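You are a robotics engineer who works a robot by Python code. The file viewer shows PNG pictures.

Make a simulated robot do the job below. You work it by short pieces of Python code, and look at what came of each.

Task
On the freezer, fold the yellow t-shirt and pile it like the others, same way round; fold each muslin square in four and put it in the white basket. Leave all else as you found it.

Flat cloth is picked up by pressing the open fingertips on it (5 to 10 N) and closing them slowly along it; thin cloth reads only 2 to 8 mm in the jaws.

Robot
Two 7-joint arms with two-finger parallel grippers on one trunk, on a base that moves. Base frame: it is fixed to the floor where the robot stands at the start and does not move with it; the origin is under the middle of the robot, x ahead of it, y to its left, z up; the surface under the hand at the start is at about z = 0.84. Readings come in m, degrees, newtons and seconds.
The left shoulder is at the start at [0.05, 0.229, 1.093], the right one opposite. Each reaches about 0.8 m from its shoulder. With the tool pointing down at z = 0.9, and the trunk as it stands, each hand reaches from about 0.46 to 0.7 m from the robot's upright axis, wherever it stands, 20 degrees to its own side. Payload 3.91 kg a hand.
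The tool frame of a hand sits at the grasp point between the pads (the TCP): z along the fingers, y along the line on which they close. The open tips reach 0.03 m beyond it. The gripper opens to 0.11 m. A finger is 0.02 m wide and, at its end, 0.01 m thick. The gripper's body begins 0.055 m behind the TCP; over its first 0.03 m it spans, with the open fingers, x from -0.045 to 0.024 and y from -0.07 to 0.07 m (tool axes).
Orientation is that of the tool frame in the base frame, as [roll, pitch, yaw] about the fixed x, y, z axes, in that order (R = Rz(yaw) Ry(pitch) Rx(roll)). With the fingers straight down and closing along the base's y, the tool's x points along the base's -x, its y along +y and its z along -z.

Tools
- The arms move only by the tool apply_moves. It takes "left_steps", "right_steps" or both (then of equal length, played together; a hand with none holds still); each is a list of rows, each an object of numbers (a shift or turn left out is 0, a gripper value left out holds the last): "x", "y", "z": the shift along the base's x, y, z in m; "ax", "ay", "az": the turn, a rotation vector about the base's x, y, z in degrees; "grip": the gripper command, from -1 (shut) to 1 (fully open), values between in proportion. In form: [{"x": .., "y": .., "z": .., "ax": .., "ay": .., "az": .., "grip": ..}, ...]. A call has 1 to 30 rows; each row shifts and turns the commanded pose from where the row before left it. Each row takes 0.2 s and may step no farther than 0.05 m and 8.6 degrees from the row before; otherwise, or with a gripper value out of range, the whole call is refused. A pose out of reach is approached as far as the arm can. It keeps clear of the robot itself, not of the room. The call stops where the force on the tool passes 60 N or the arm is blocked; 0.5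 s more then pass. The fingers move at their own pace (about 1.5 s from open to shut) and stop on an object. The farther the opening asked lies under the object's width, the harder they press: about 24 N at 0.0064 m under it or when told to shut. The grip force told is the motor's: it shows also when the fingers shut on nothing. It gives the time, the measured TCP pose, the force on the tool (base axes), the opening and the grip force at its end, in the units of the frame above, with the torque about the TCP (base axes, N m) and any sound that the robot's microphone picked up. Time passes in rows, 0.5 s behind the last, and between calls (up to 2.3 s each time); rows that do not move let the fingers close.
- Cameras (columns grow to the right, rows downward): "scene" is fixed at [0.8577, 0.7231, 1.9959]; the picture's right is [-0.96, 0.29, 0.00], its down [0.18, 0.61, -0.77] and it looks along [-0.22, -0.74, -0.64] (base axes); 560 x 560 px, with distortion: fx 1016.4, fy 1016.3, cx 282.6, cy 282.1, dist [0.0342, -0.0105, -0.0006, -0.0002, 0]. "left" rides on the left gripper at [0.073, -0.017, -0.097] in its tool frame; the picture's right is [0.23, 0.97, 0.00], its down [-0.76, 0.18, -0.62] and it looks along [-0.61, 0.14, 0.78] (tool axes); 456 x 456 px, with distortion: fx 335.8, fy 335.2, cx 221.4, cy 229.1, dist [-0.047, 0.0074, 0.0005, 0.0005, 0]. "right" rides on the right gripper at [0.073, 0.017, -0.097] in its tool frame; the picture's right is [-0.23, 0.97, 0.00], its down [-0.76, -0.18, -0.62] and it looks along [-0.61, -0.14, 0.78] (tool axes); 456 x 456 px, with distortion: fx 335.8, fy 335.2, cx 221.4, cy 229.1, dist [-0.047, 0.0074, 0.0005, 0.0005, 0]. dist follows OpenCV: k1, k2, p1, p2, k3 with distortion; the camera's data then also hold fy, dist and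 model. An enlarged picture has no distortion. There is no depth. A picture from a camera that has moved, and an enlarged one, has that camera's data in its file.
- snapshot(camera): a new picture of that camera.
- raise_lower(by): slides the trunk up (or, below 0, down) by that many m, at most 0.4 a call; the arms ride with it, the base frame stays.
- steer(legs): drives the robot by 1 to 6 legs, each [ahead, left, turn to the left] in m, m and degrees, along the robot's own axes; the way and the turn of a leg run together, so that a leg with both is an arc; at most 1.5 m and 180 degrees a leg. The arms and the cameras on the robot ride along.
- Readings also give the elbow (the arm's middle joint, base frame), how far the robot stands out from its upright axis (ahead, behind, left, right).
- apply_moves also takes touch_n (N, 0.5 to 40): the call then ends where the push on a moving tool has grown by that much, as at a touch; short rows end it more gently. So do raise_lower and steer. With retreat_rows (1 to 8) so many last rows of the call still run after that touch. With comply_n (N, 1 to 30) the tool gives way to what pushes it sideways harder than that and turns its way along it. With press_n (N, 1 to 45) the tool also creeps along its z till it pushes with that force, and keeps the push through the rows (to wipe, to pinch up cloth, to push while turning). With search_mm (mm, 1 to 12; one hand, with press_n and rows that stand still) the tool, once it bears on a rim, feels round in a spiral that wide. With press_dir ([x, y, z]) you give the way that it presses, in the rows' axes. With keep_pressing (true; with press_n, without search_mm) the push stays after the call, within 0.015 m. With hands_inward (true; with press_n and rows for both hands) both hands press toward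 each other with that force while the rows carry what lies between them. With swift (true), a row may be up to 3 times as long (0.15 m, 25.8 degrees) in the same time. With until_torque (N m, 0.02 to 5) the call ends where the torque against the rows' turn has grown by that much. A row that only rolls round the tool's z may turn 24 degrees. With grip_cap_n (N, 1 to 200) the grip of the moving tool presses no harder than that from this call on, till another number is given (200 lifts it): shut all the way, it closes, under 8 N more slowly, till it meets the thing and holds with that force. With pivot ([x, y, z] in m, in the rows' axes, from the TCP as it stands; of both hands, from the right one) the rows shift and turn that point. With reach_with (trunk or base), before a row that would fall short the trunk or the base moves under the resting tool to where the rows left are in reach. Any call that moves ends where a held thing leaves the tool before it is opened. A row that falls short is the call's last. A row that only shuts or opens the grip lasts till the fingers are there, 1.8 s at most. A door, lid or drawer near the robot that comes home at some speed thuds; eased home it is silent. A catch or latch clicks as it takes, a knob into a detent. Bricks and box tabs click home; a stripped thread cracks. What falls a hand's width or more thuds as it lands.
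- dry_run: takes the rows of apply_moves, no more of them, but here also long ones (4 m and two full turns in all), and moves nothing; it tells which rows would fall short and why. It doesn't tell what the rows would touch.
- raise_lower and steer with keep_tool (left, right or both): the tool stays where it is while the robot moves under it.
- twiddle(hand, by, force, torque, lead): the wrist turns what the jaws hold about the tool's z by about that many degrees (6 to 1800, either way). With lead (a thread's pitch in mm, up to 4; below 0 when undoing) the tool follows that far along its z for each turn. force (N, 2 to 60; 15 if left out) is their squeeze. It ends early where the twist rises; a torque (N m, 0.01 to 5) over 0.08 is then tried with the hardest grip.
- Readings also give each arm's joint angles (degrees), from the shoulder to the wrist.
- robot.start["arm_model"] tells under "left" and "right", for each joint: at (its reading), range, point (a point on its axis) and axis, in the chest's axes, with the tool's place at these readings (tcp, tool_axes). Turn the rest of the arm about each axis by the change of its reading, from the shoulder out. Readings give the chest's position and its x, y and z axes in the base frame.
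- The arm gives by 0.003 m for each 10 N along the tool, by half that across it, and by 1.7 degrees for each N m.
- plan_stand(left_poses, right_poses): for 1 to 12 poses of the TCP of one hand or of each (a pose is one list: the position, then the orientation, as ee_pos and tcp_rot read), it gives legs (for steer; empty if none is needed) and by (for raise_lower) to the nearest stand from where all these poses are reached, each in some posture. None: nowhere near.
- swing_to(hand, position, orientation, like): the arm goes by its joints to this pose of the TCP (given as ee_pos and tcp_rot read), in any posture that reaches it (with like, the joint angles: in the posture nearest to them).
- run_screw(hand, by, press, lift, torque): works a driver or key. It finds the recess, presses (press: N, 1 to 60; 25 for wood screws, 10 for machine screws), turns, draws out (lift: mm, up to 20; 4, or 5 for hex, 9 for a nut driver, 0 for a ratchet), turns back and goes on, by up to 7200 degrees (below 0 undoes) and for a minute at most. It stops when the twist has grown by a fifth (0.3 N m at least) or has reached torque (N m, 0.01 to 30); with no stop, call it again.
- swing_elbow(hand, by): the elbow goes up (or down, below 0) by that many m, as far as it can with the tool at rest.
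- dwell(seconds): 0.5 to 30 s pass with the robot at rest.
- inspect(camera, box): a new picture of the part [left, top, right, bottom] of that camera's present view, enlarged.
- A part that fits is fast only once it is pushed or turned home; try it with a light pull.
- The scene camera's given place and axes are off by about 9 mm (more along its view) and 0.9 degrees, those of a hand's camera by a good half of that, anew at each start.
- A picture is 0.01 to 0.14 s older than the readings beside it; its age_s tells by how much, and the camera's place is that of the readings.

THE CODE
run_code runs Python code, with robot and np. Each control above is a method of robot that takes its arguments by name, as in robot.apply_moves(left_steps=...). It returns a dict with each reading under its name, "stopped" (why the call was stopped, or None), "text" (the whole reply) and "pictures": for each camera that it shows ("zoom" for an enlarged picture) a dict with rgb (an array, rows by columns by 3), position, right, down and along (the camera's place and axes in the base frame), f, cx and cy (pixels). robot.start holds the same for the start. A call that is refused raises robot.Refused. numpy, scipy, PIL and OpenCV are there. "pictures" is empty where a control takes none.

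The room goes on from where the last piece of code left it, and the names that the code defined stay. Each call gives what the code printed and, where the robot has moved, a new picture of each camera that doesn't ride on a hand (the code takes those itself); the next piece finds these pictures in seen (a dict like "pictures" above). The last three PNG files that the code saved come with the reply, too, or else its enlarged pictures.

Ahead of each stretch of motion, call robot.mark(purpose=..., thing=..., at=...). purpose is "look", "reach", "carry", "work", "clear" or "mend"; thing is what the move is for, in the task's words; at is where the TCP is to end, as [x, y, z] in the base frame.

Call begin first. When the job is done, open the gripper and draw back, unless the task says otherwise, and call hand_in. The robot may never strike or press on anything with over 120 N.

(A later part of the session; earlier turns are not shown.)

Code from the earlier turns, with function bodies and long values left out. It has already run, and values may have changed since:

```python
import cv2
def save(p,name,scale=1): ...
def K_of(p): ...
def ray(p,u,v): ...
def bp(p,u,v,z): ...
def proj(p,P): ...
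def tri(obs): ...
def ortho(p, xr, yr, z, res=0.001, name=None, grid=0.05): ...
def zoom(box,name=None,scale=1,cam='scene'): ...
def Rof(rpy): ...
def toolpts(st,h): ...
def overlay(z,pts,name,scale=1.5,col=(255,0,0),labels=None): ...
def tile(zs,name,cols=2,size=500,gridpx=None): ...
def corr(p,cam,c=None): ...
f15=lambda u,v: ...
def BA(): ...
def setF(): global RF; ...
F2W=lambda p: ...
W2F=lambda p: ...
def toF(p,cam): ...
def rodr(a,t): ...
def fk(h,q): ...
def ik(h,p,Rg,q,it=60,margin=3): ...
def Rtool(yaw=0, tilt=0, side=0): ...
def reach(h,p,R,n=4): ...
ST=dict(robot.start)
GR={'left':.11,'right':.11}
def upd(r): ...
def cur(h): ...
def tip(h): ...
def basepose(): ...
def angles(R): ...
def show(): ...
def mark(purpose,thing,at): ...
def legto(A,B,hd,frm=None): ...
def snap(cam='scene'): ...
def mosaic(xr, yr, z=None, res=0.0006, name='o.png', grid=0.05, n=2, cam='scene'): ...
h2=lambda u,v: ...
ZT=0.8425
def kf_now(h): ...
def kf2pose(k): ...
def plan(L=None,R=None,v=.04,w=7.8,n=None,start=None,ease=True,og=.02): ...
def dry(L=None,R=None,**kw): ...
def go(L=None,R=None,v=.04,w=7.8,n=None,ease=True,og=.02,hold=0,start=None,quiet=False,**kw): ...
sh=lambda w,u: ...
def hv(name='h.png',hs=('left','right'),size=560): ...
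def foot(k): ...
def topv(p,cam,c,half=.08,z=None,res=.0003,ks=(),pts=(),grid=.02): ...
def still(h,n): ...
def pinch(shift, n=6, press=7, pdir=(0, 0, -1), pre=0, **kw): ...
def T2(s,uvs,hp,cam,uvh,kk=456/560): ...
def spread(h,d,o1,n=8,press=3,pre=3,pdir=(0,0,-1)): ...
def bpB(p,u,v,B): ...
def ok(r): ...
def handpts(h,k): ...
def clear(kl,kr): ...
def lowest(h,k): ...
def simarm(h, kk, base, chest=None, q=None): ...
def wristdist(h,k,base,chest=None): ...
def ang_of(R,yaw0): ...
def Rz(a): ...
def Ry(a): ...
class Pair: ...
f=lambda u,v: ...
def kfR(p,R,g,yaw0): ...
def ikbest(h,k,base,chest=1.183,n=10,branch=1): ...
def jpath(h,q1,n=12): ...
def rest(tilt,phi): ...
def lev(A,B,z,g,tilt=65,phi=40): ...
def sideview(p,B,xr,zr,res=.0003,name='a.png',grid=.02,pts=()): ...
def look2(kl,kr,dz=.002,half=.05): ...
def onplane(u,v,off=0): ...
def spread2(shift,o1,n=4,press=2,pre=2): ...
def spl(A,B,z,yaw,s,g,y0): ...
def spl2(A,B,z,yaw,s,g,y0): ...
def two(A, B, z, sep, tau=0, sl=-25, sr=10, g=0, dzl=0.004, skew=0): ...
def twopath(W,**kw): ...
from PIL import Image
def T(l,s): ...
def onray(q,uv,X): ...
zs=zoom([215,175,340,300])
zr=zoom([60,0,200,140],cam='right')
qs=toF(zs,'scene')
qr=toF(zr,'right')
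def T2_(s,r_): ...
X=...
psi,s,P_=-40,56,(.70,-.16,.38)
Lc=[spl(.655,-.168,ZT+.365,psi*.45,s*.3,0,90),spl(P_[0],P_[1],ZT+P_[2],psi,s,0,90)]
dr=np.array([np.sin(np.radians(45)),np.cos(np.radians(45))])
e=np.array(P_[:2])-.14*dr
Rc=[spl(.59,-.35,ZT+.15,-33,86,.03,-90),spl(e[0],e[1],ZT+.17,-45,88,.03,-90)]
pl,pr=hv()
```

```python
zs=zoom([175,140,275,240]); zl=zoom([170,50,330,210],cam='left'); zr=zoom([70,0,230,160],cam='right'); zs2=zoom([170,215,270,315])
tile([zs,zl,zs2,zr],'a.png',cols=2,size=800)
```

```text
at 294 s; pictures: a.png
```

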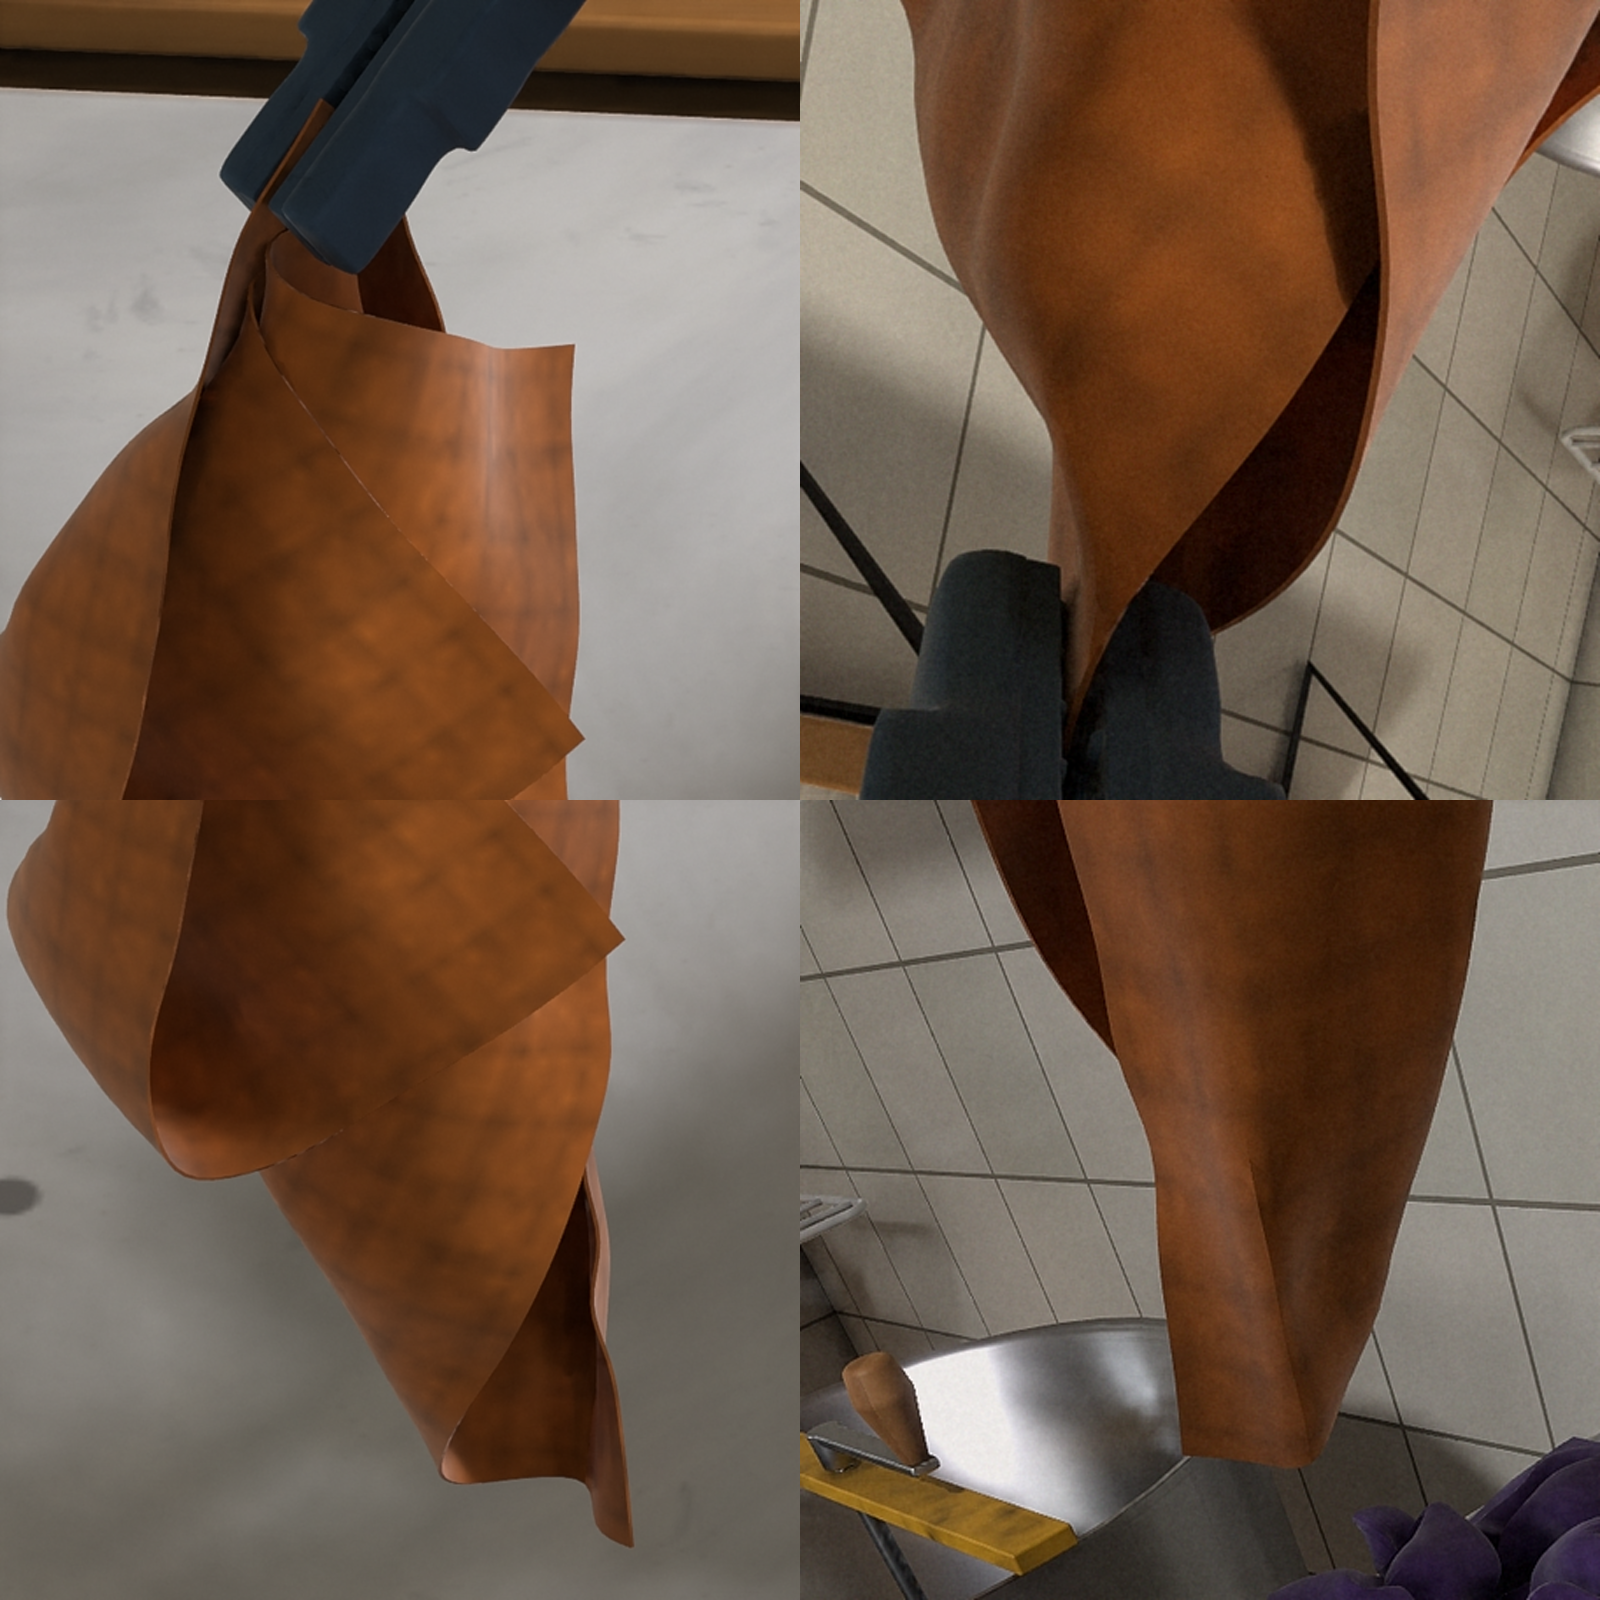

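```python
zl2=zoom([270,0,410,140],cam='left'); tile([zl2,pl],'b.png',size=800)
qs=toF(zs,'scene'); qs2=toF(zs2,'scene'); qr=toF(zr,'right'); qL=toF(pl,'left')
X,e=tri([(qs,585*.7,740*.7),(qL,478*456/560,32*456/560)]); print('C4',X-[0,0,ZT],e)
X,e=tri([(qs2,632*.7,747*.7),(qr,383*.57,655*.57)]); print('C2',X-[0,0,ZT],e)
X,e=tri([(qs2,590*.7,682*.7),(qr,510*.57,665*.57)]); print('C2hem',X-[0,0,ZT],e)
X,e=tri([(qs2,597*.7,520*.7),(qr,355*.57,370*.57)]); print('C2edge',X-[0,0,ZT],e)
print(qL['position']-[0,0,ZT],qr['position']-[0,0,ZT])
am=robot.start['arm_model']['right']; print([ (j['range']) for j in am['joints']] if 'joints' in am else am)
```

```text
Traceback (most recent call last):
  File "code133", line 2, in <module>
    qs=toF(zs,'scene'); qs2=toF(zs2,'scene'); qr=toF(zr,'right'); qL=toF(pl,'left')
  File "code8", line 18, in toF
    q=corr(p,cam)
  File "code7", line 6, in corr
    R=Rc(p); q=dict(p)
TypeError: 'list' object is not callable
at 294 s; pictures: b.png
```

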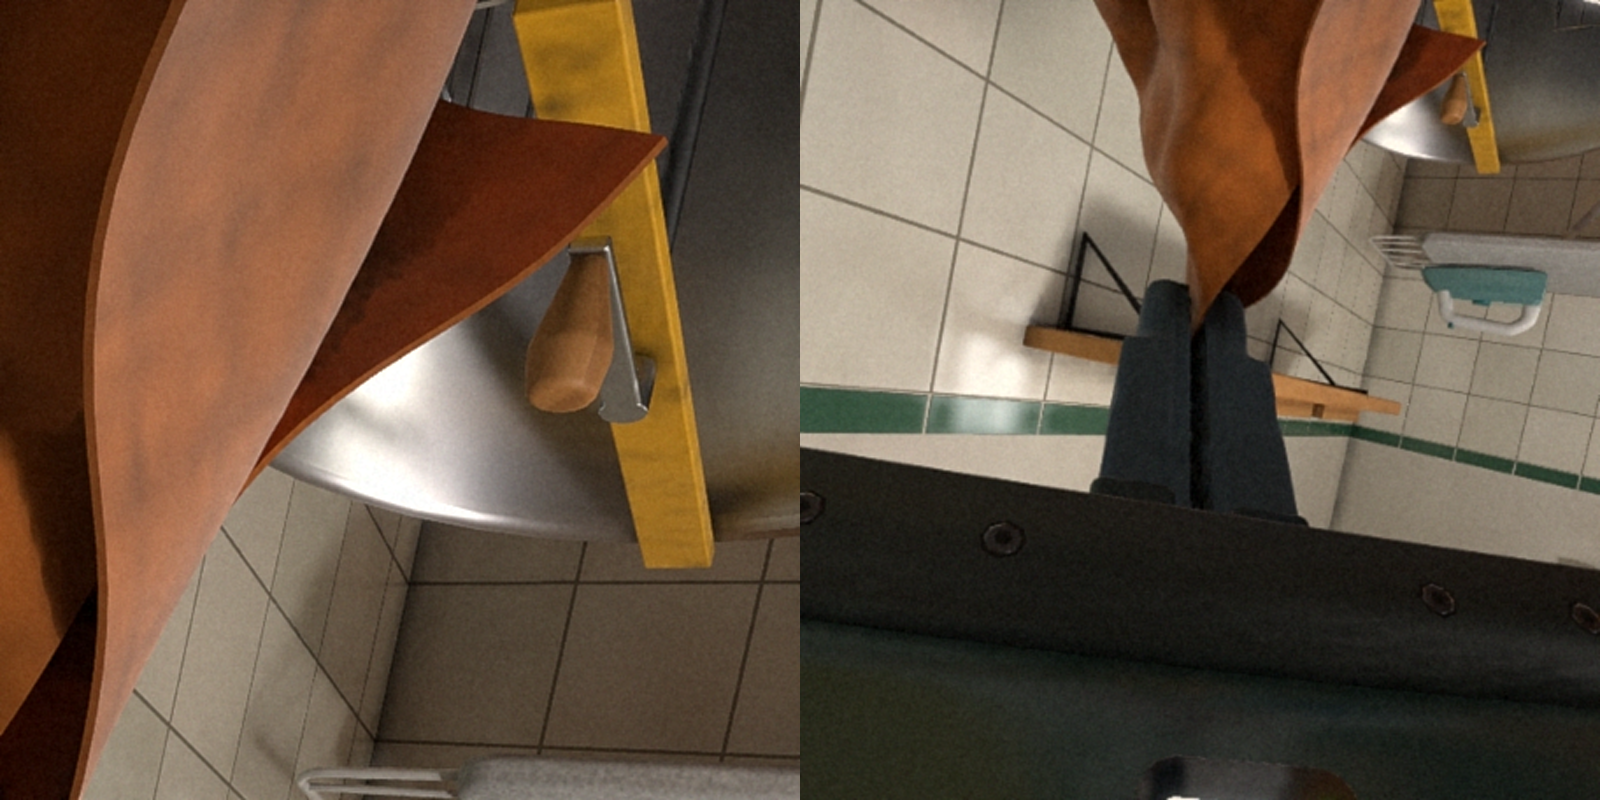

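```python
import linecache
src=''.join(linecache.getlines('code3')); i=src.index('def Rc(p)'); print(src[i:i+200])
def Rc(p): return np.array([p['right'],p['down'],p['along']],float)
qs=toF(zs,'scene'); qs2=toF(zs2,'scene'); qr=toF(zr,'right'); qL=toF(zl2,'left')
X,e=tri([(qs,585*.7,740*.7),(qL,667*.57,139*.57)]); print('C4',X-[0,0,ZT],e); C4=X
X,e=tri([(qs2,632*.7,747*.7),(qr,383*.57,655*.57)]); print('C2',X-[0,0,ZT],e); C2=X
X,e=tri([(qs2,590*.7,682*.7),(qr,510*.57,665*.57)]); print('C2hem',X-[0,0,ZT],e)
X,e=tri([(qs2,597*.7,520*.7),(qr,355*.57,370*.57)]); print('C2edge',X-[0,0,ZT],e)
def match(qa,pa,qb,line):
    # point on a polyline in picture b that fits point pa in picture a
    best=None
    for (a,b) in zip(line[:-1],line[1:]):
        for t in np.linspace(0,1,40):
            X,e=tri([(qa,*pa),(qb,*(np.array(a)*(1-t)+np.array(b)*t))])
            if best is None or e[0]<best[1]: best=(X,e[0])
    return best
for p_ in ((500,635),(420,540),(350,460)):
    X,e=match(qs,np.array(p_)*.7,qL,np.array([(667,139),(500,295),(330,405),(245,490)])*.57); print('C4 upper edge',np.round(X-[0,0,ZT],3),e)
for p_ in ((550,195),(470,255)):
    X,e=match(qs2,np.array(p_)*.7,qL,np.array([(667,139),(540,122),(442,100)])*.57); print('C4 lower edge',np.round(X-[0,0,ZT],3),e)
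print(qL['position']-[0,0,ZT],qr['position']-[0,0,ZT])
am=robot.start['arm_model']['right']; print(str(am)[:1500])
```

```text
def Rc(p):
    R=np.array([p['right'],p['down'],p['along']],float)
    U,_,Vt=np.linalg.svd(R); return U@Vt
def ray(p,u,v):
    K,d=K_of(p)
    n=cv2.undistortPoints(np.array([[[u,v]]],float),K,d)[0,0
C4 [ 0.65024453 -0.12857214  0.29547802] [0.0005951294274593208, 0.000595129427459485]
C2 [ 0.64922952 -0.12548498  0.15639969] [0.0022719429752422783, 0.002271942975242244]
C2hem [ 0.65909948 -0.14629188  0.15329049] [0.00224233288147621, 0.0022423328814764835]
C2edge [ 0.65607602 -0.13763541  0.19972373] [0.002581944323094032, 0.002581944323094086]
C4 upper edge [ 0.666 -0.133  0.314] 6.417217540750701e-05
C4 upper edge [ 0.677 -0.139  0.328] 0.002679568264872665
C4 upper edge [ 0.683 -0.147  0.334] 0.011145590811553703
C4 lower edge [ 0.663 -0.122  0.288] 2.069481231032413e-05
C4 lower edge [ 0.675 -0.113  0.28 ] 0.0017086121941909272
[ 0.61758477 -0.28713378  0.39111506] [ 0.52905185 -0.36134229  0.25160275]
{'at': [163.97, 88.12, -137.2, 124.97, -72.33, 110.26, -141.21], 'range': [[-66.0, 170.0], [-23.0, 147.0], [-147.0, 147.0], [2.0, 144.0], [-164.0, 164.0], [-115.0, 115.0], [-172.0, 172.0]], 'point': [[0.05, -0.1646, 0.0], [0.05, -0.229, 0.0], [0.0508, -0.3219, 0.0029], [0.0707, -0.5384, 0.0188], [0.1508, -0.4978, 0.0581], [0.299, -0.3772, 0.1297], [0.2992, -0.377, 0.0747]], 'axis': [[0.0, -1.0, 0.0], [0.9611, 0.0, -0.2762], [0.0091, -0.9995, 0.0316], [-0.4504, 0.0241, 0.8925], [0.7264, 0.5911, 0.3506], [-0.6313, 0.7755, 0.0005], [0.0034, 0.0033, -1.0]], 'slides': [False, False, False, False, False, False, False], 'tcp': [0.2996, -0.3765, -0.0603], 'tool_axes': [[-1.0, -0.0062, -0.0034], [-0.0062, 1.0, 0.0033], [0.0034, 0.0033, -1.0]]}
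at 294 s; pictures: none, as the robot has not moved
```

```python
def Rc(p):
    R=np.array([p['right'],p['down'],p['along']],float)
    U,_,Vt=np.linalg.svd(R); return U@Vt
def kdir(p,zdir,xhint,g,y0):
    # fingers along zdir, the camera side (tool x) toward xhint
    zz=np.array(zdir,float); zz/=np.linalg.norm(zz); xx=np.array(xhint,float); xx-=zz*(xx@zz); xx/=np.linalg.norm(xx)
    return kfR(np.array(p,float),np.c_[xx,np.cross(zz,xx),zz],g,y0)
dg=np.array([.965,.175,.197])
for fd,xh in (((.92,.38,.05),(0,-.3,1)),((.95,.3,.0),(0,-.2,1)),((.95,.25,.1),(0,0,1))):
    fd=np.array(fd)/np.linalg.norm(fd)
    tg=C4+.029*dg
    k1=kdir(tg-.075*fd,fd,xh,.024,-90); k2=kdir(tg,fd,xh,.024,-90)
    km=(kf_now('right')+k1)/2; km[0]-=.015
    print(np.round(k2,3),[round(clear(kf_now('left'),k),3) for k in(km,k1,k2)]); dry(None,[km,k1,k2])
```

```text
[ 6.7800e-01 -1.2300e-01  1.1440e+00 -9.8506e+01  6.7383e+01  9.7496e+01
  2.4000e-02] [np.float64(0.098), np.float64(0.081), np.float64(0.036)]
N 8 every row is in reach
[ 6.78000e-01 -1.23000e-01  1.14400e+00 -1.00798e+02  7.24740e+01
  9.00000e+01  2.40000e-02] [np.float64(0.097), np.float64(0.078), np.float64(0.026)]
N 8 every row is in reach
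[ 6.78000e-01 -1.23000e-01  1.14400e+00 -6.89510e+01  7.41760e+01
  1.11801e+02  2.40000e-02] [np.float64(0.117), np.float64(0.101), np.float64(0.041)]
N 8 every row is in reach
at 294 s; pictures: scene
```

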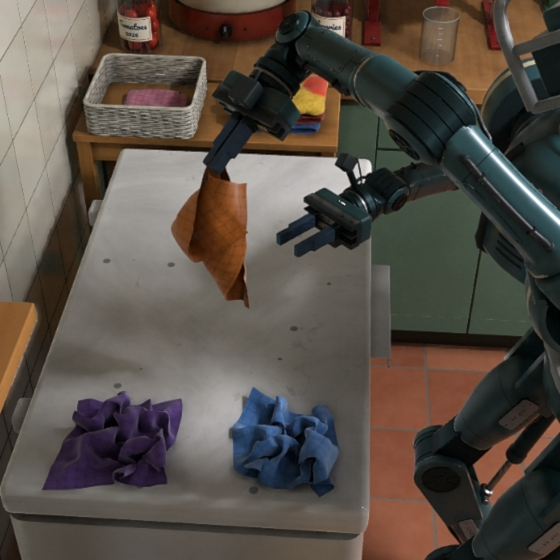

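```python
fd=np.array([.94,.28,.17]); fd/=np.linalg.norm(fd); xh=(0,-.15,1)
tg=C4+.029*dg
k1=kdir(tg-.065*fd,fd,xh,.024,-90); k2=kdir(tg,fd,xh,.024,-90)
km=(kf_now('right')+k1)/2; km[0]-=.012
print(np.round(k2,3),[round(clear(kf_now('left'),k),3) for k in(km,k1,k2)]); assert ok(dry(None,[km,k1,k2]))
mark('mend','orange muslin square: take a free corner',k2[:3])
r=go(None,[km,k1],hold=1)
pr=snap('right'); zs=zoom([175,140,325,290]); tile([pr,zs],'a.png',size=800)
```

```text
[ 6.78000e-01 -1.23000e-01  1.14400e+00 -6.84140e+01  7.07880e+01
  1.21264e+02  2.40000e-02] [np.float64(0.114), np.float64(0.102), np.float64(0.051)]
N 8 every row is in reach
t 296.8 stopped None base [ 0.16  -0.188  2.7  ] chest 1.1845 out [0.55, 0.3, 0.3, 0.3]
  left tip [ 0.7003 -0.1597  1.222 ] ang [64.9 32.2 48.2] F [ 0.2  0.5 -0.4] w 0.0022 gf 24.1 q [133.3, -14.5, -118.1, 65.1, -86.7, 100.9, -69.8] el [ 0.43 -0.04  1.38]
  right tip [ 0.6163 -0.1412  1.1335] ang [-69.1  70.8 121. ] F [-0.2 -0.3 -0.3] w 0.0234 gf 0.2 q [13.3, -1.1, -49.8, 129.4, -46.3, -54.1, -135.3] el [ 0.3  -0.39  0.89]
at 297 s; pictures: scene, a.png
```

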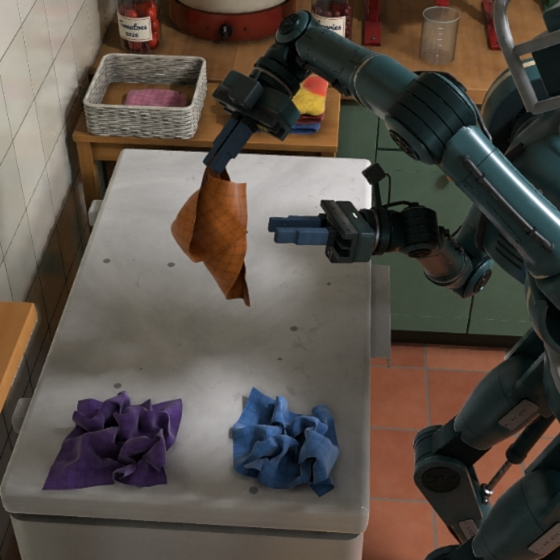

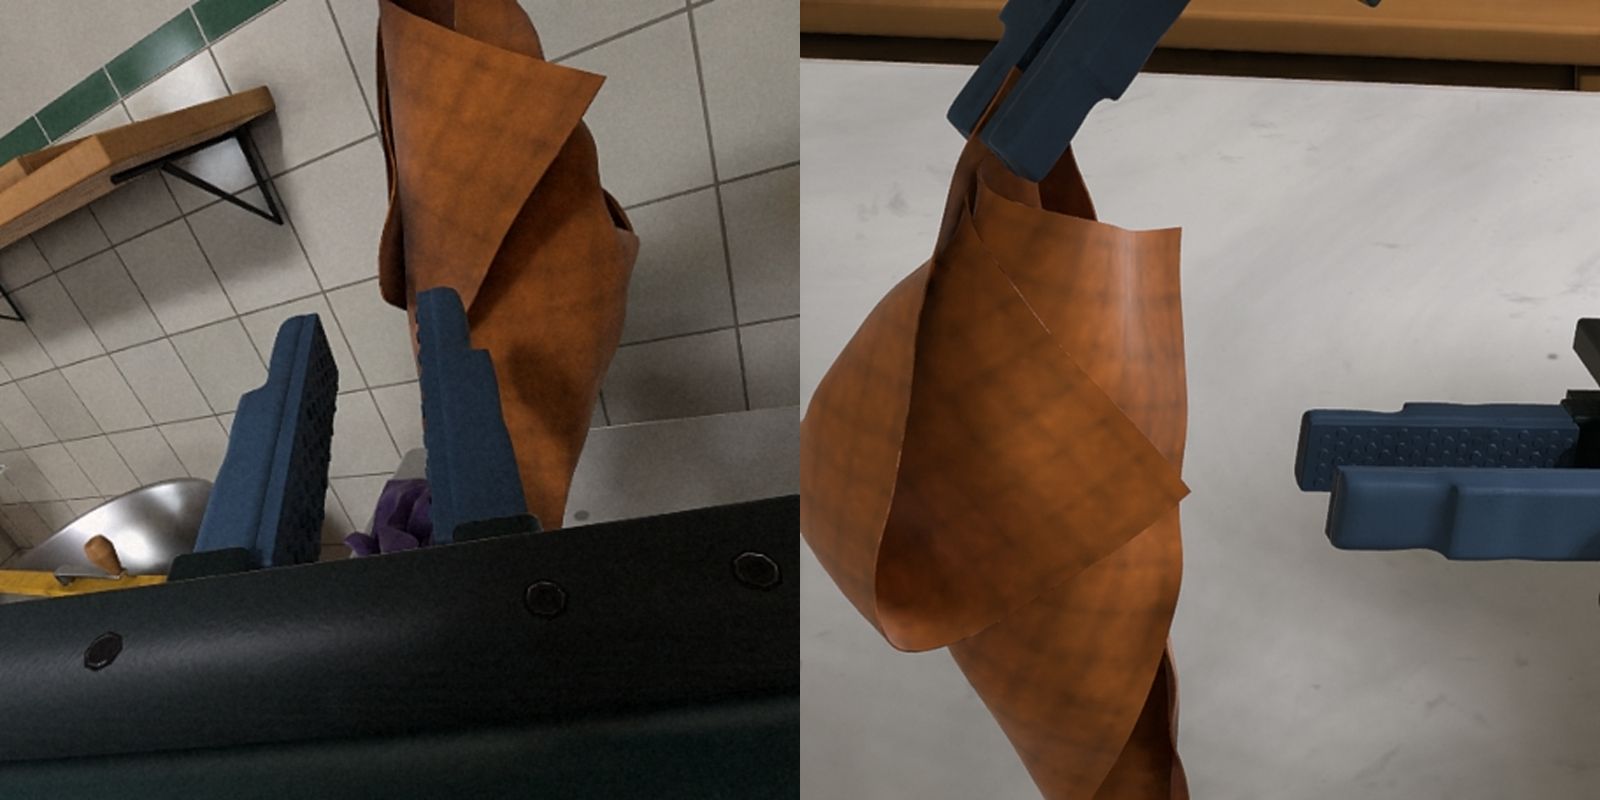

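```python
zr=zoom([160,70,300,210],cam='right'); qr=toF(zr,'right')
im=cv2.resize(zr['rgb'],(912,912),interpolation=cv2.INTER_CUBIC).astype(np.float32); im=np.clip((im/255)**.7*255,0,255).astype(np.uint8)
for X in (C4,np.array([.666,-.133,.314+ZT]),np.array([.663,-.122,.288+ZT])):
    u=proj(qr,[X])[0]*2; cv2.circle(im,(int(u[0]),int(u[1])),5,(0,255,0),1)
p_,R_=kf2pose(k2)
for s_ in (1,-1):
    pp=[p_+R_@np.array([x,s_*(k2[6]/2+y),.03]) for x,y in((-.01,0),(.01,0),(.01,.01),(-.01,.01))]
    cv2.polylines(im,[np.round(proj(qr,pp)*2).astype(np.int32)],True,(255,0,0),1)
Image.fromarray(im).save('a.png')
```

```text
at 297 s; pictures: a.png
```

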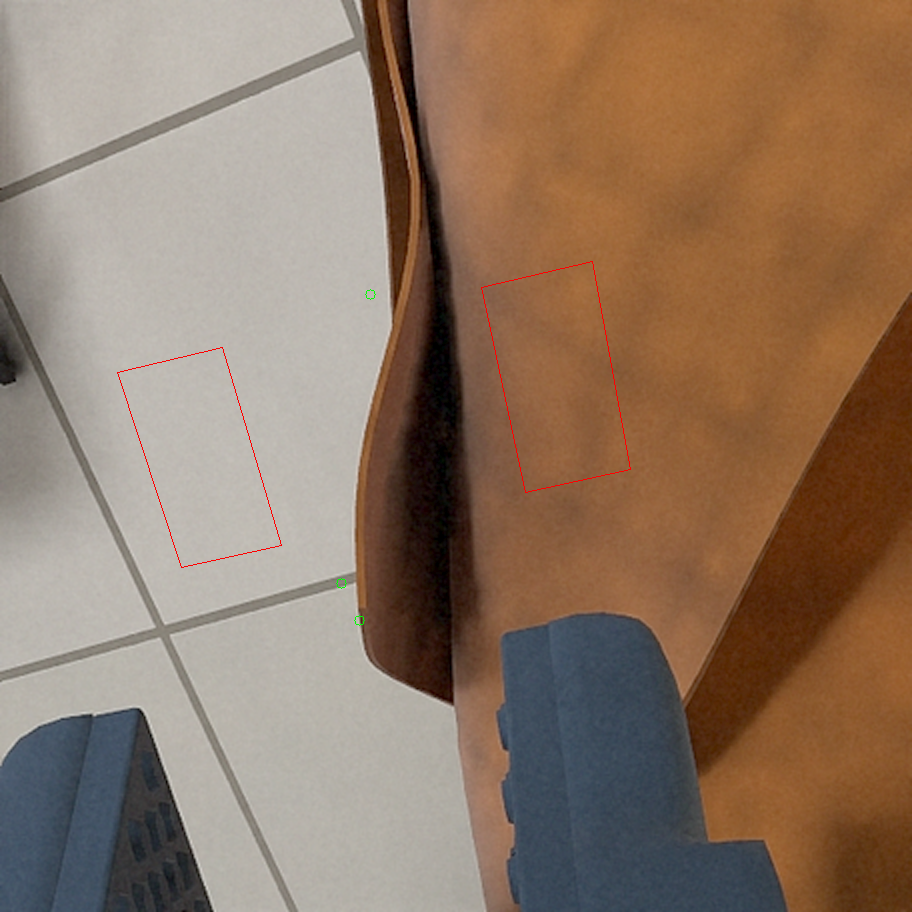

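```python
qs=toF(zs,'scene'); qR=toF(pr,'right')
X,e=tri([(qs,(1181-800)*.7,228*.7),(qR,605*.57,76*.57)]); print('C3',X-[0,0,ZT],e)
for p_ in ((1130,231),(1080,219),(1020,206)):
    X,e=match(qs,(np.array(p_)-[800,0])*.7,qR,np.array([(605,76),(520,55),(440,27),(385,2)])*.57); print('top edge',np.round(X-[0,0,ZT],3),e)
X,e=tri([(qs,(1190-800)*.7,491*.7),(qr,362/2,608/2)]); print('C4',X-[0,0,ZT],e); C4r=onray(qr,(362/2,608/2),X)
p_,R_=kf2pose(kf_now('right')); t_=tip('right')
def loc(X): return np.round(R_.T@(X-t_),4)
print('C4 in tool',loc(C4r),'k2',loc(k2[:3]))
for dep in (.045,.055,.065):
    for nm,uv in (('flap',(365,450)),('flaplow',(385,672)),('layer',(452,560)),('layerup',(440,300))):
        w=ray(qr,uv[0]/2,uv[1]/2); o=qr['position']; s_=(dep-(R_.T@(o-t_))[2])/(R_.T@w)[2]; print(dep,nm,loc(o+s_*w))
```

```text
C3 [ 0.65963038 -0.20247276  0.32684093] [0.0005217113321003334, 0.0005217113321001445]
top edge [ 0.669 -0.162  0.354] 7.843339354152981e-06
top edge [ 0.68  -0.15   0.364] 0.0009990982220283821
top edge [ 0.695 -0.147  0.367] 0.002996886058265569
C4 [ 0.65053746 -0.13020762  0.29392848] [0.0011429685692539195, 0.0011429685692539784]
C4 in tool [-0.0041 -0.0009  0.0354] k2 [-0.0007  0.0009  0.0652]
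0.045 flap [0.0052 0.0015 0.045 ]
0.045 flaplow [-0.0156 -0.0017  0.045 ]
0.045 layer [-0.0062  0.0065  0.045 ]
0.045 layerup [0.0162 0.0103 0.045 ]
0.055 flap [0.001  0.0003 0.055 ]
0.055 flaplow [-0.021 -0.003  0.055]
0.055 layer [-0.0111  0.0056  0.055 ]
0.055 layerup [0.0126 0.0096 0.055 ]
0.065 flap [-0.0032 -0.0009  0.065 ]
0.065 flaplow [-0.0264 -0.0044  0.065 ]
0.065 layer [-0.0159  0.0047  0.065 ]
0.065 layerup [0.0091 0.009  0.065 ]
at 297 s; pictures: none, as the robot has not moved
```

```python
tg=t_+R_@np.array([-.002,-.002,.0625])
k2=kdir(tg,fd,xh,.018,-90); kmid=kdir(t_+R_@np.array([-.002,-.002,.025]),fd,xh,.018,-90)
assert ok(dry(None,[kmid,k2]))
mark('mend','orange muslin square: take a free corner',k2[:3])
r=go(None,[kmid,k2],v=.02,hold=1)
pr=snap('right'); zr=zoom([140,90,300,250],cam='right'); zs=zoom([175,140,325,290]); tile([zr,zs],'a.png',size=800)
```

```text
N 2 every row is in reach
t 298.5 stopped None base [ 0.16  -0.188  2.7  ] chest 1.1845 out [0.55, 0.3, 0.3, 0.3]
  left tip [ 0.7005 -0.1596  1.2219] ang [64.9 32.2 48.2] F [ 0.1  0.5 -0.3] w 0.0022 gf 24.4 q [133.3, -14.5, -118.1, 65.1, -86.7, 100.9, -69.8] el [ 0.43 -0.04  1.38]
  right tip [ 0.6755 -0.1217  1.1418] ang [-68.9  70.8 120.5] F [-0.2  0.2 -0.1] w 0.0184 gf 0.1 q [22.2, -4.1, -45.2, 118.2, -41.2, -51.4, -134.1] el [ 0.35 -0.37  0.9 ]
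at 299 s; pictures: scene, a.png
```

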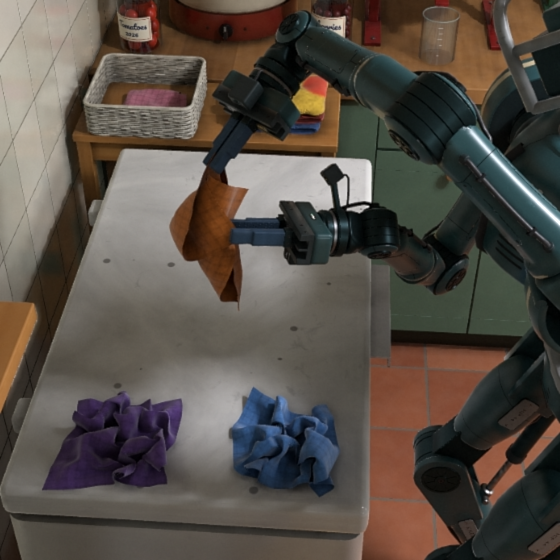

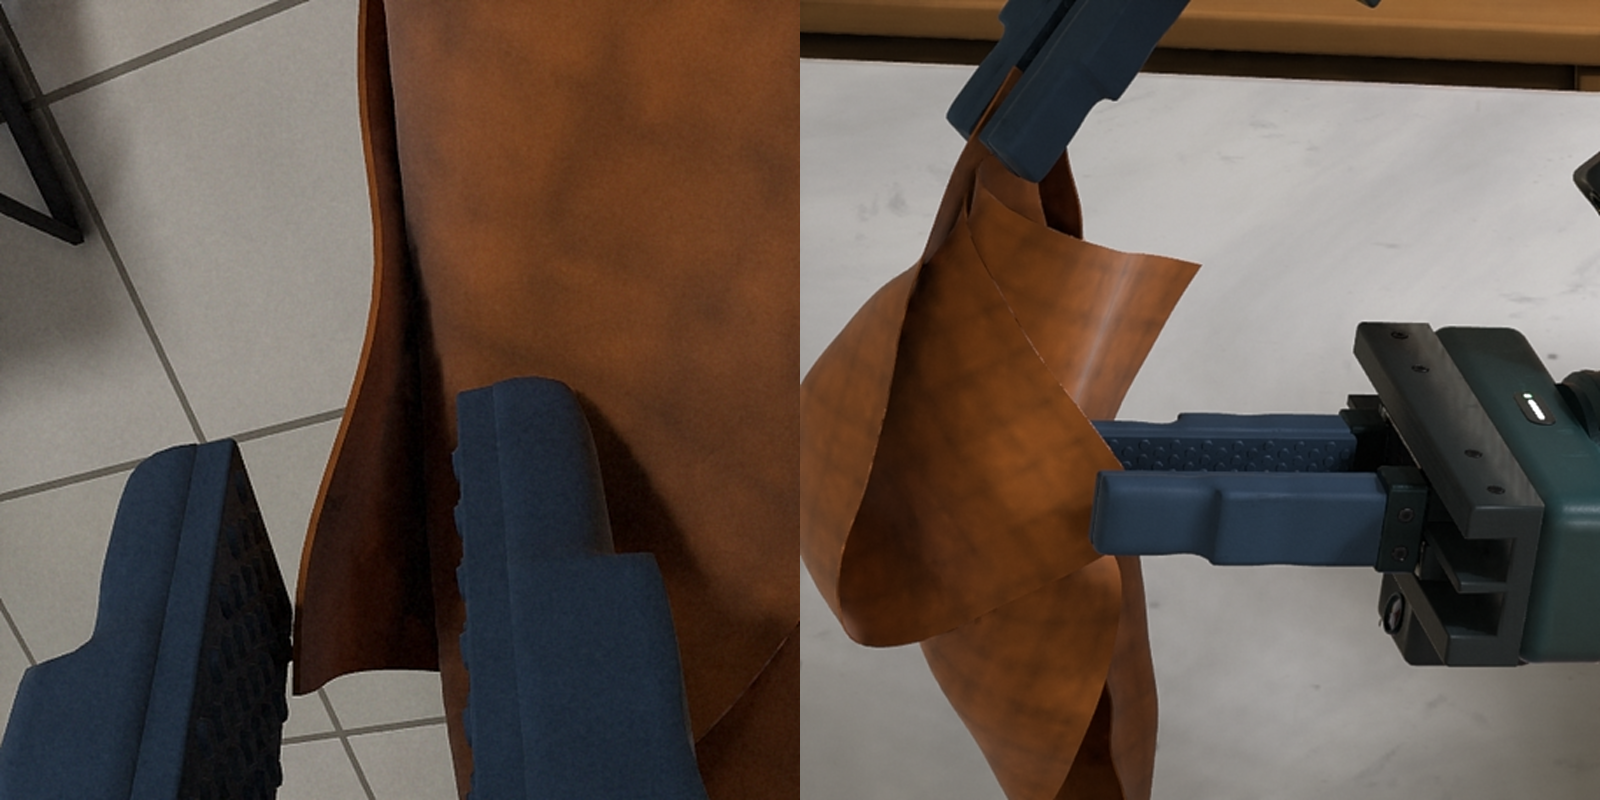

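```python
dv=F2W(R_@np.array([0,-.003,0]))
r=upd(robot.apply_moves(right_steps=[dict(x=float(dv[0]),y=float(dv[1]),z=float(dv[2]),grip=.009/.055-1),dict(x=float(dv[0]),y=float(dv[1]),z=float(dv[2]),grip=-1),dict(grip=-1),dict(grip=-1)],grip_cap_n=20)); GR['right']=0.; show()
zr=zoom([140,90,300,250],cam='right'); zs=zoom([175,140,325,290]); tile([zr,zs],'a.png',size=800)
```

```text
t 300.2 stopped None base [ 0.16  -0.188  2.7  ] chest 1.1845 out [0.55, 0.3, 0.3, 0.3]
  left tip [ 0.7003 -0.1597  1.2219] ang [64.8 32.2 48.1] F [ 0.1  0.6 -0.5] w 0.0022 gf 24.1 q [133.3, -14.5, -118.1, 65.1, -86.7, 100.9, -69.8] el [ 0.43 -0.04  1.38]
  right tip [ 0.6736 -0.116   1.1423] ang [-68.7  70.7 120.7] F [-0.  -0.2 -0.3] w 0.0018 gf 23.6 q [22.3, -4.9, -45.9, 117.6, -42.2, -51.6, -133.9] el [ 0.35 -0.37  0.91]
at 300 s; pictures: scene, a.png
```

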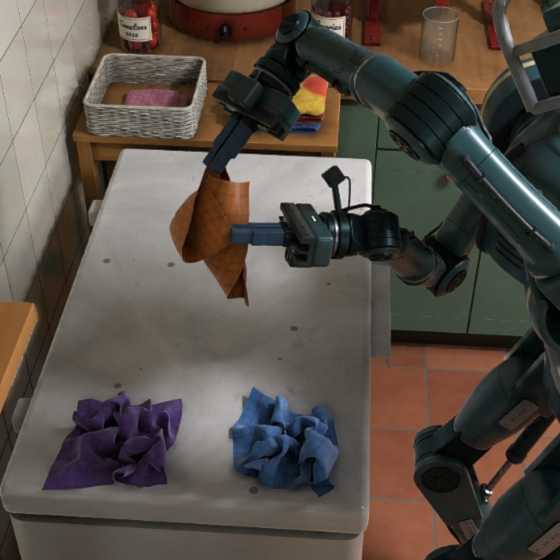

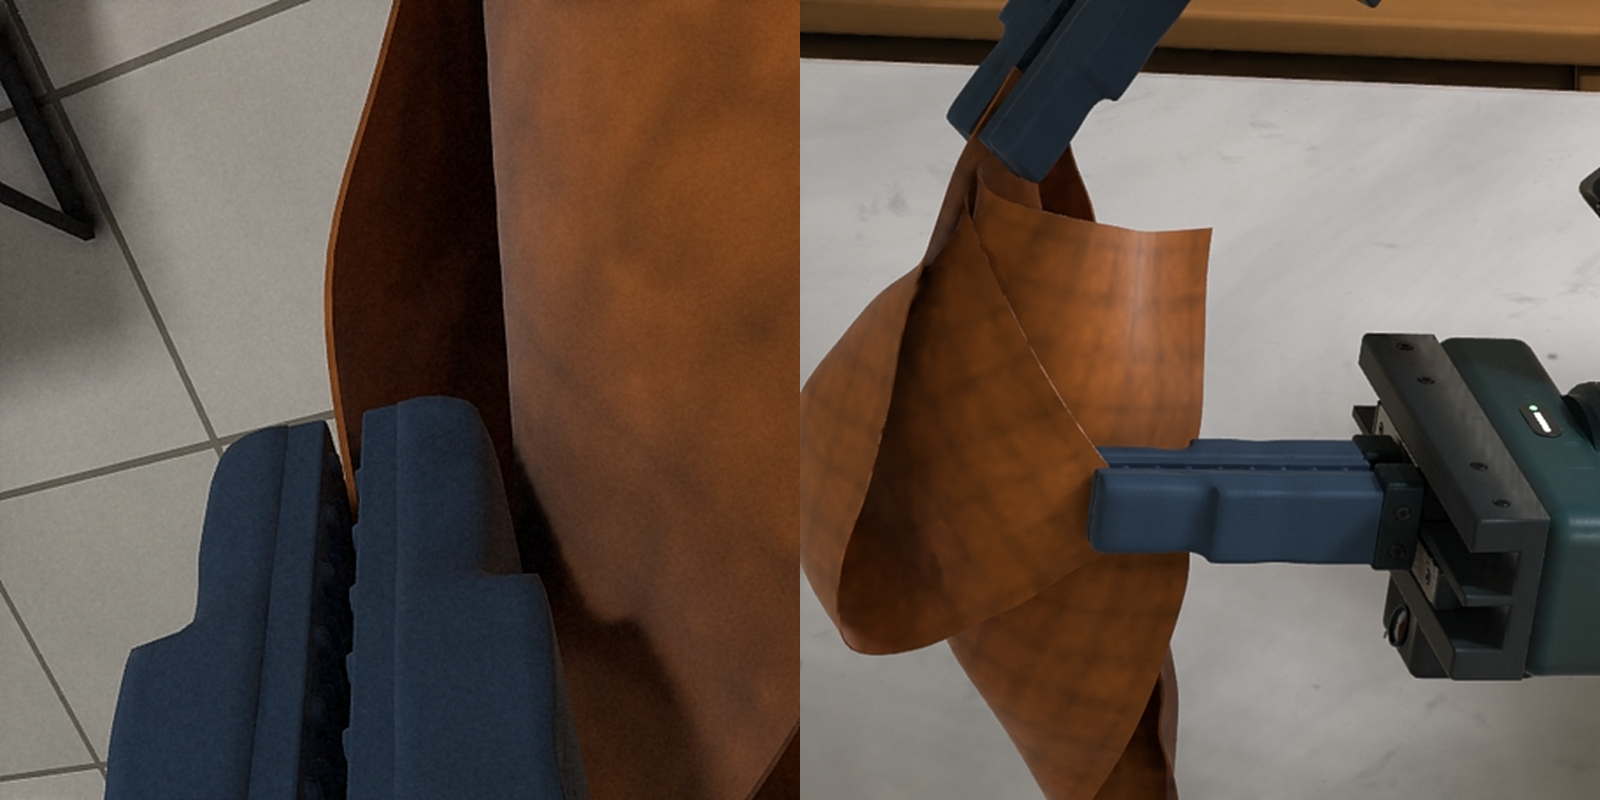

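```python
kl0=kf_now('left'); kr0=kf_now('right')
def sh(k,d,g=None):
    k=np.array(k,float); k[:3]+=d
    if g is not None: k[6]=g
    return k
for dd in ([0,-.06,.08],[0,-.03,.08],[0,-.1,.06]):
    print(dd); dry([sh(kl0,dd)],[sh(kr0,dd)])
dd=np.array([0,-.05,.075])
st={'left':sh(kl0,dd,.024),'right':sh(kr0,dd)}
Lw=[sh(kl0,dd),spl(.68,-.14,ZT+.50,-30,42,.024,90),spl(.63,-.02,ZT+.45,-10,5,.024,90),spl(.58,.02,ZT+.33,15,-45,.024,90),spl(.56,-.04,ZT+.22,25,-80,.024,90)]
Rw=[sh(kr0,dd),sh(kr0,dd+[-.005,-.02,0]),kdir([.66,-.24,ZT+.385],(.9,.35,-.2),(0,0,1),0,-90),kdir([.65,-.28,ZT+.385],(.6,.4,-.7),(0,.3,1),0,-90),kdir([.64,-.30,ZT+.385],(.1,.15,-1),(.2,1,0),0,-90)]
print(np.round(Rw,2)); print([round(clear(a,b),3) for a,b in zip(Lw,Rw)]); r=dry(Lw,Rw)
```

```text
[0, -0.06, 0.08]
N 4 left hand would fall short: row 3, 4 (row 3: the arm would meet the robot's body; short by 0.022 m and 0.0 degrees; no clear posture reaches the last pose from here; it does with the base 0.0 m ahead and -0.1 to the left; it does with the tool turned by [-7.0, -4.0, -12.0] degrees about the base axes; with reach_with the robot looks for a place from which the rows are in reach)
[0, -0.03, 0.08]
N 4 left hand would fall short: row 4 (row 4: the arm would meet the robot's body; short by 0.007 m and 0.0 degrees; the last pose is in reach with the trunk moved by 0.05 m; with reach_with the robot looks for a place from which the rows are in reach)
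[0, -0.1, 0.06]
N 4 left hand would fall short: row 2, 3, 4 (row 2: the arm would meet the robot's body; short by 0.01 m and 0.0 degrees; no clear posture reaches the last pose from here; it does with the base 0.0 m ahead and -0.1 to the left; it does with the tool turned by [-15.0, -8.0, -25.0] degrees about the base axes; with reach_with the robot looks for a place from which the rows are in reach)
[[   0.67   -0.17    1.22  -68.71   70.74  120.66    0.  ]
 [   0.67   -0.19    1.22  -68.71   70.74  120.66    0.  ]
 [   0.66   -0.24    1.23 -117.54   65.87   60.26    0.  ]
 [   0.65   -0.28    1.23 -119.58   36.66   29.74    0.  ]
 [   0.64   -0.3     1.23 -100.56    5.65    8.53    0.  ]]
[np.float64(0.053), np.float64(0.101), np.float64(0.168), np.float64(0.283), np.float64(0.305)]
N 29 left hand would fall short: row 2, 3 (row 2: the arm would meet the robot's body; short by 0.012 m and 0.0 degrees; another posture of the arm reaches the last pose; with reach_with the robot looks for a place from which the rows are in reach)
right hand would fall short: row 26, 27, 28, 29 (row 26: joint 7 at its end (1 is at the shoulder); short by 0.002 m and 7.0 degrees; the last pose is in reach with the trunk moved by -0.15 m; with reach_with the robot looks for a place from which the rows are in reach)
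at 302 s; pictures: scene
```

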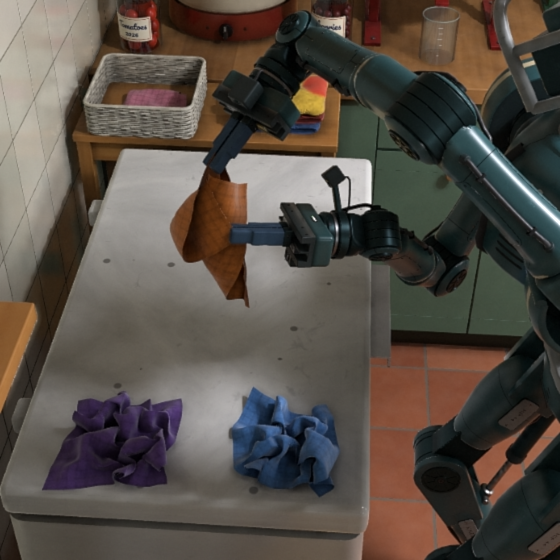

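```python
dd=np.array([.005,0,.05])
Lw=[sh(kl0,dd),sh(kl0,dd,.024),spl(.69,-.11,ZT+.47,-35,40,.024,90),spl(.64,.02,ZT+.43,-10,5,.024,90),spl(.58,.04,ZT+.32,15,-45,.024,90),spl(.56,-.03,ZT+.22,25,-78,.024,90)]
Rw=[sh(kr0,dd),sh(kr0,dd),sh(kr0,dd+[0,-.015,0]),kdir([.68,-.20,ZT+.365],(.92,.35,.0),(0,-.1,1),0,-90),kdir([.675,-.27,ZT+.38],(.85,.4,-.25),(0,0,1),0,-90),kdir([.67,-.30,ZT+.385],(.75,.45,-.45),(0,0,1),0,-90)]
print([round(clear(a,b),3) for a,b in zip(Lw,Rw)]); r=dry(Lw,Rw)
```

```text
[np.float64(0.053), np.float64(0.053), np.float64(0.099), np.float64(0.177), np.float64(0.279), np.float64(0.296)]
N 26 every row is in reach
at 302 s; pictures: scene
```

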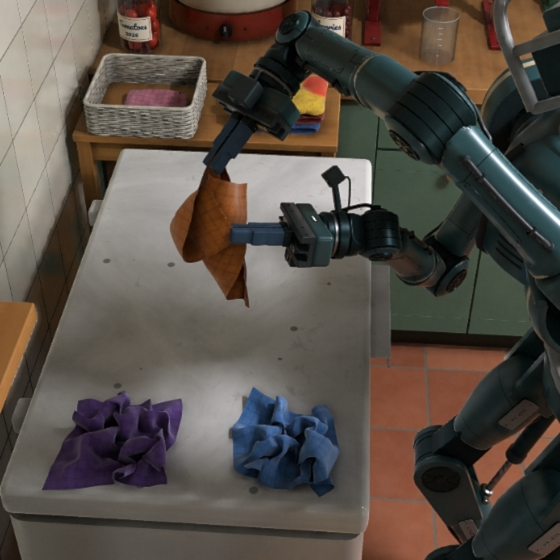

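```python
mark('mend','orange muslin square: hang it from one corner',Rw[-1][:3])
r=go(Lw[:1],Rw[:1],quiet=True)
r=upd(robot.apply_moves(left_steps=[dict(grip=.024/.055-1)])); GR['left']=.024
show(); z=zoom([130,100,380,350],'z.png')
```

```text
t 303.7 stopped None base [ 0.16  -0.188  2.7  ] chest 1.1847 out [0.57, 0.3, 0.3, 0.3]
  left tip [ 0.7058 -0.1599  1.2718] ang [64.9 32.2 48.2] F [-0.4  0.4 -0.1] w 0.0241 gf 0.0 q [135.5, -15.8, -116.9, 56.4, -86.6, 103.2, -78.4] el [ 0.42 -0.05  1.39]
  right tip [ 0.6782 -0.1161  1.1929] ang [-68.8  70.9 120.7] F [-0.2 -0.2 -0.5] w 0.0018 gf 23.5 q [29.2, -8.6, -43.6, 118.7, -35.6, -58.3, -140.6] el [ 0.38 -0.35  0.93]
at 304 s; pictures: scene, z.png
```

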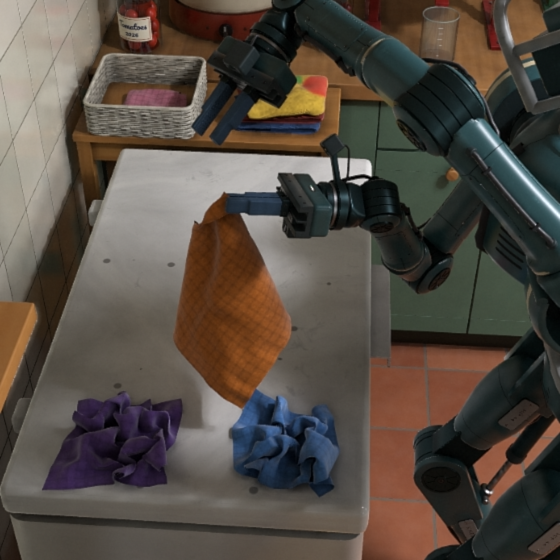

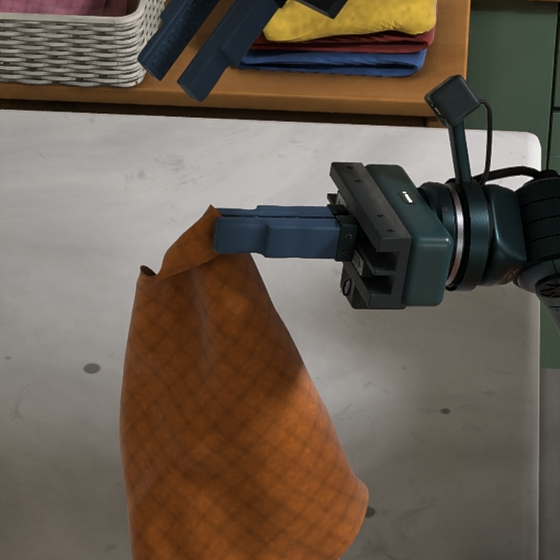

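```python
r=go(Lw[2:],Rw[2:],hold=1)
z=zoom([130,100,380,350],'z.png')
kt=kdir([.64,-.30,ZT+.385],(.05,.1,-1),(0,1,0),0,-90); print(kt)
dry(None,[kt])
print(ST.keys())
```

```text
t 311.0 stopped None base [ 0.16  -0.188  2.7  ] chest 1.1849 out [0.51, 0.3, 0.6, 0.46]
  left tip [ 0.5596 -0.0298  1.0623] ang [ 95.3  24.4 -76.7] F [ 0.4  0.4 -0.1] w 0.0241 gf 0.0 q [96.4, 83.2, -113.2, 127.7, -8.2, 21.6, -97.0] el [0.24 0.35 1.18]
  right tip [ 0.6703 -0.3006  1.2277] ang [-127.4   49.8   44.9] F [-0.1  0.1 -0.2] w 0.0016 gf 24.0 q [62.7, 33.0, -21.8, 125.4, 53.7, -95.0, -151.7] el [ 0.47 -0.57  1.08]
[  0.64        -0.3          1.2275     -89.71529733   2.8482231
   5.71059314   0.        ]
N 12 right hand would fall short: row 6, 7, 8, 9, 10, 11, 12 (row 6: joint 7 at its end (1 is at the shoulder); short by 0.002 m and 8.0 degrees; another posture of the arm reaches the last pose; with reach_with the robot looks for a place from which the rows are in reach)
dict_keys(['stopped', 'text', 't', 'left_ee_pos', 'left_tcp_rot', 'left_wrist_force', 'left_moment', 'left_gripper_width', 'left_gripper_force', 'left_joint angles', 'left_elbow', 'right_ee_pos', 'right_tcp_rot', 'right_wrist_force', 'right_moment', 'right_gripper_width', 'right_gripper_force', 'right_joint angles', 'right_elbow', 'trunk travel left (down, up)', 'robot x, y, heading', 'stands out', 'chest position', 'chest axes', 'pictures', 'arm_model', "left joints allow a turn about the tool's z of", "right joints allow a turn about the tool's z of", 'left_mean force', 'right_mean force', 'stops so far', 'stopped in leg 1', 'right hand out of reach, approached as far as the arm can'])
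at 311 s; pictures: scene, z.png
```

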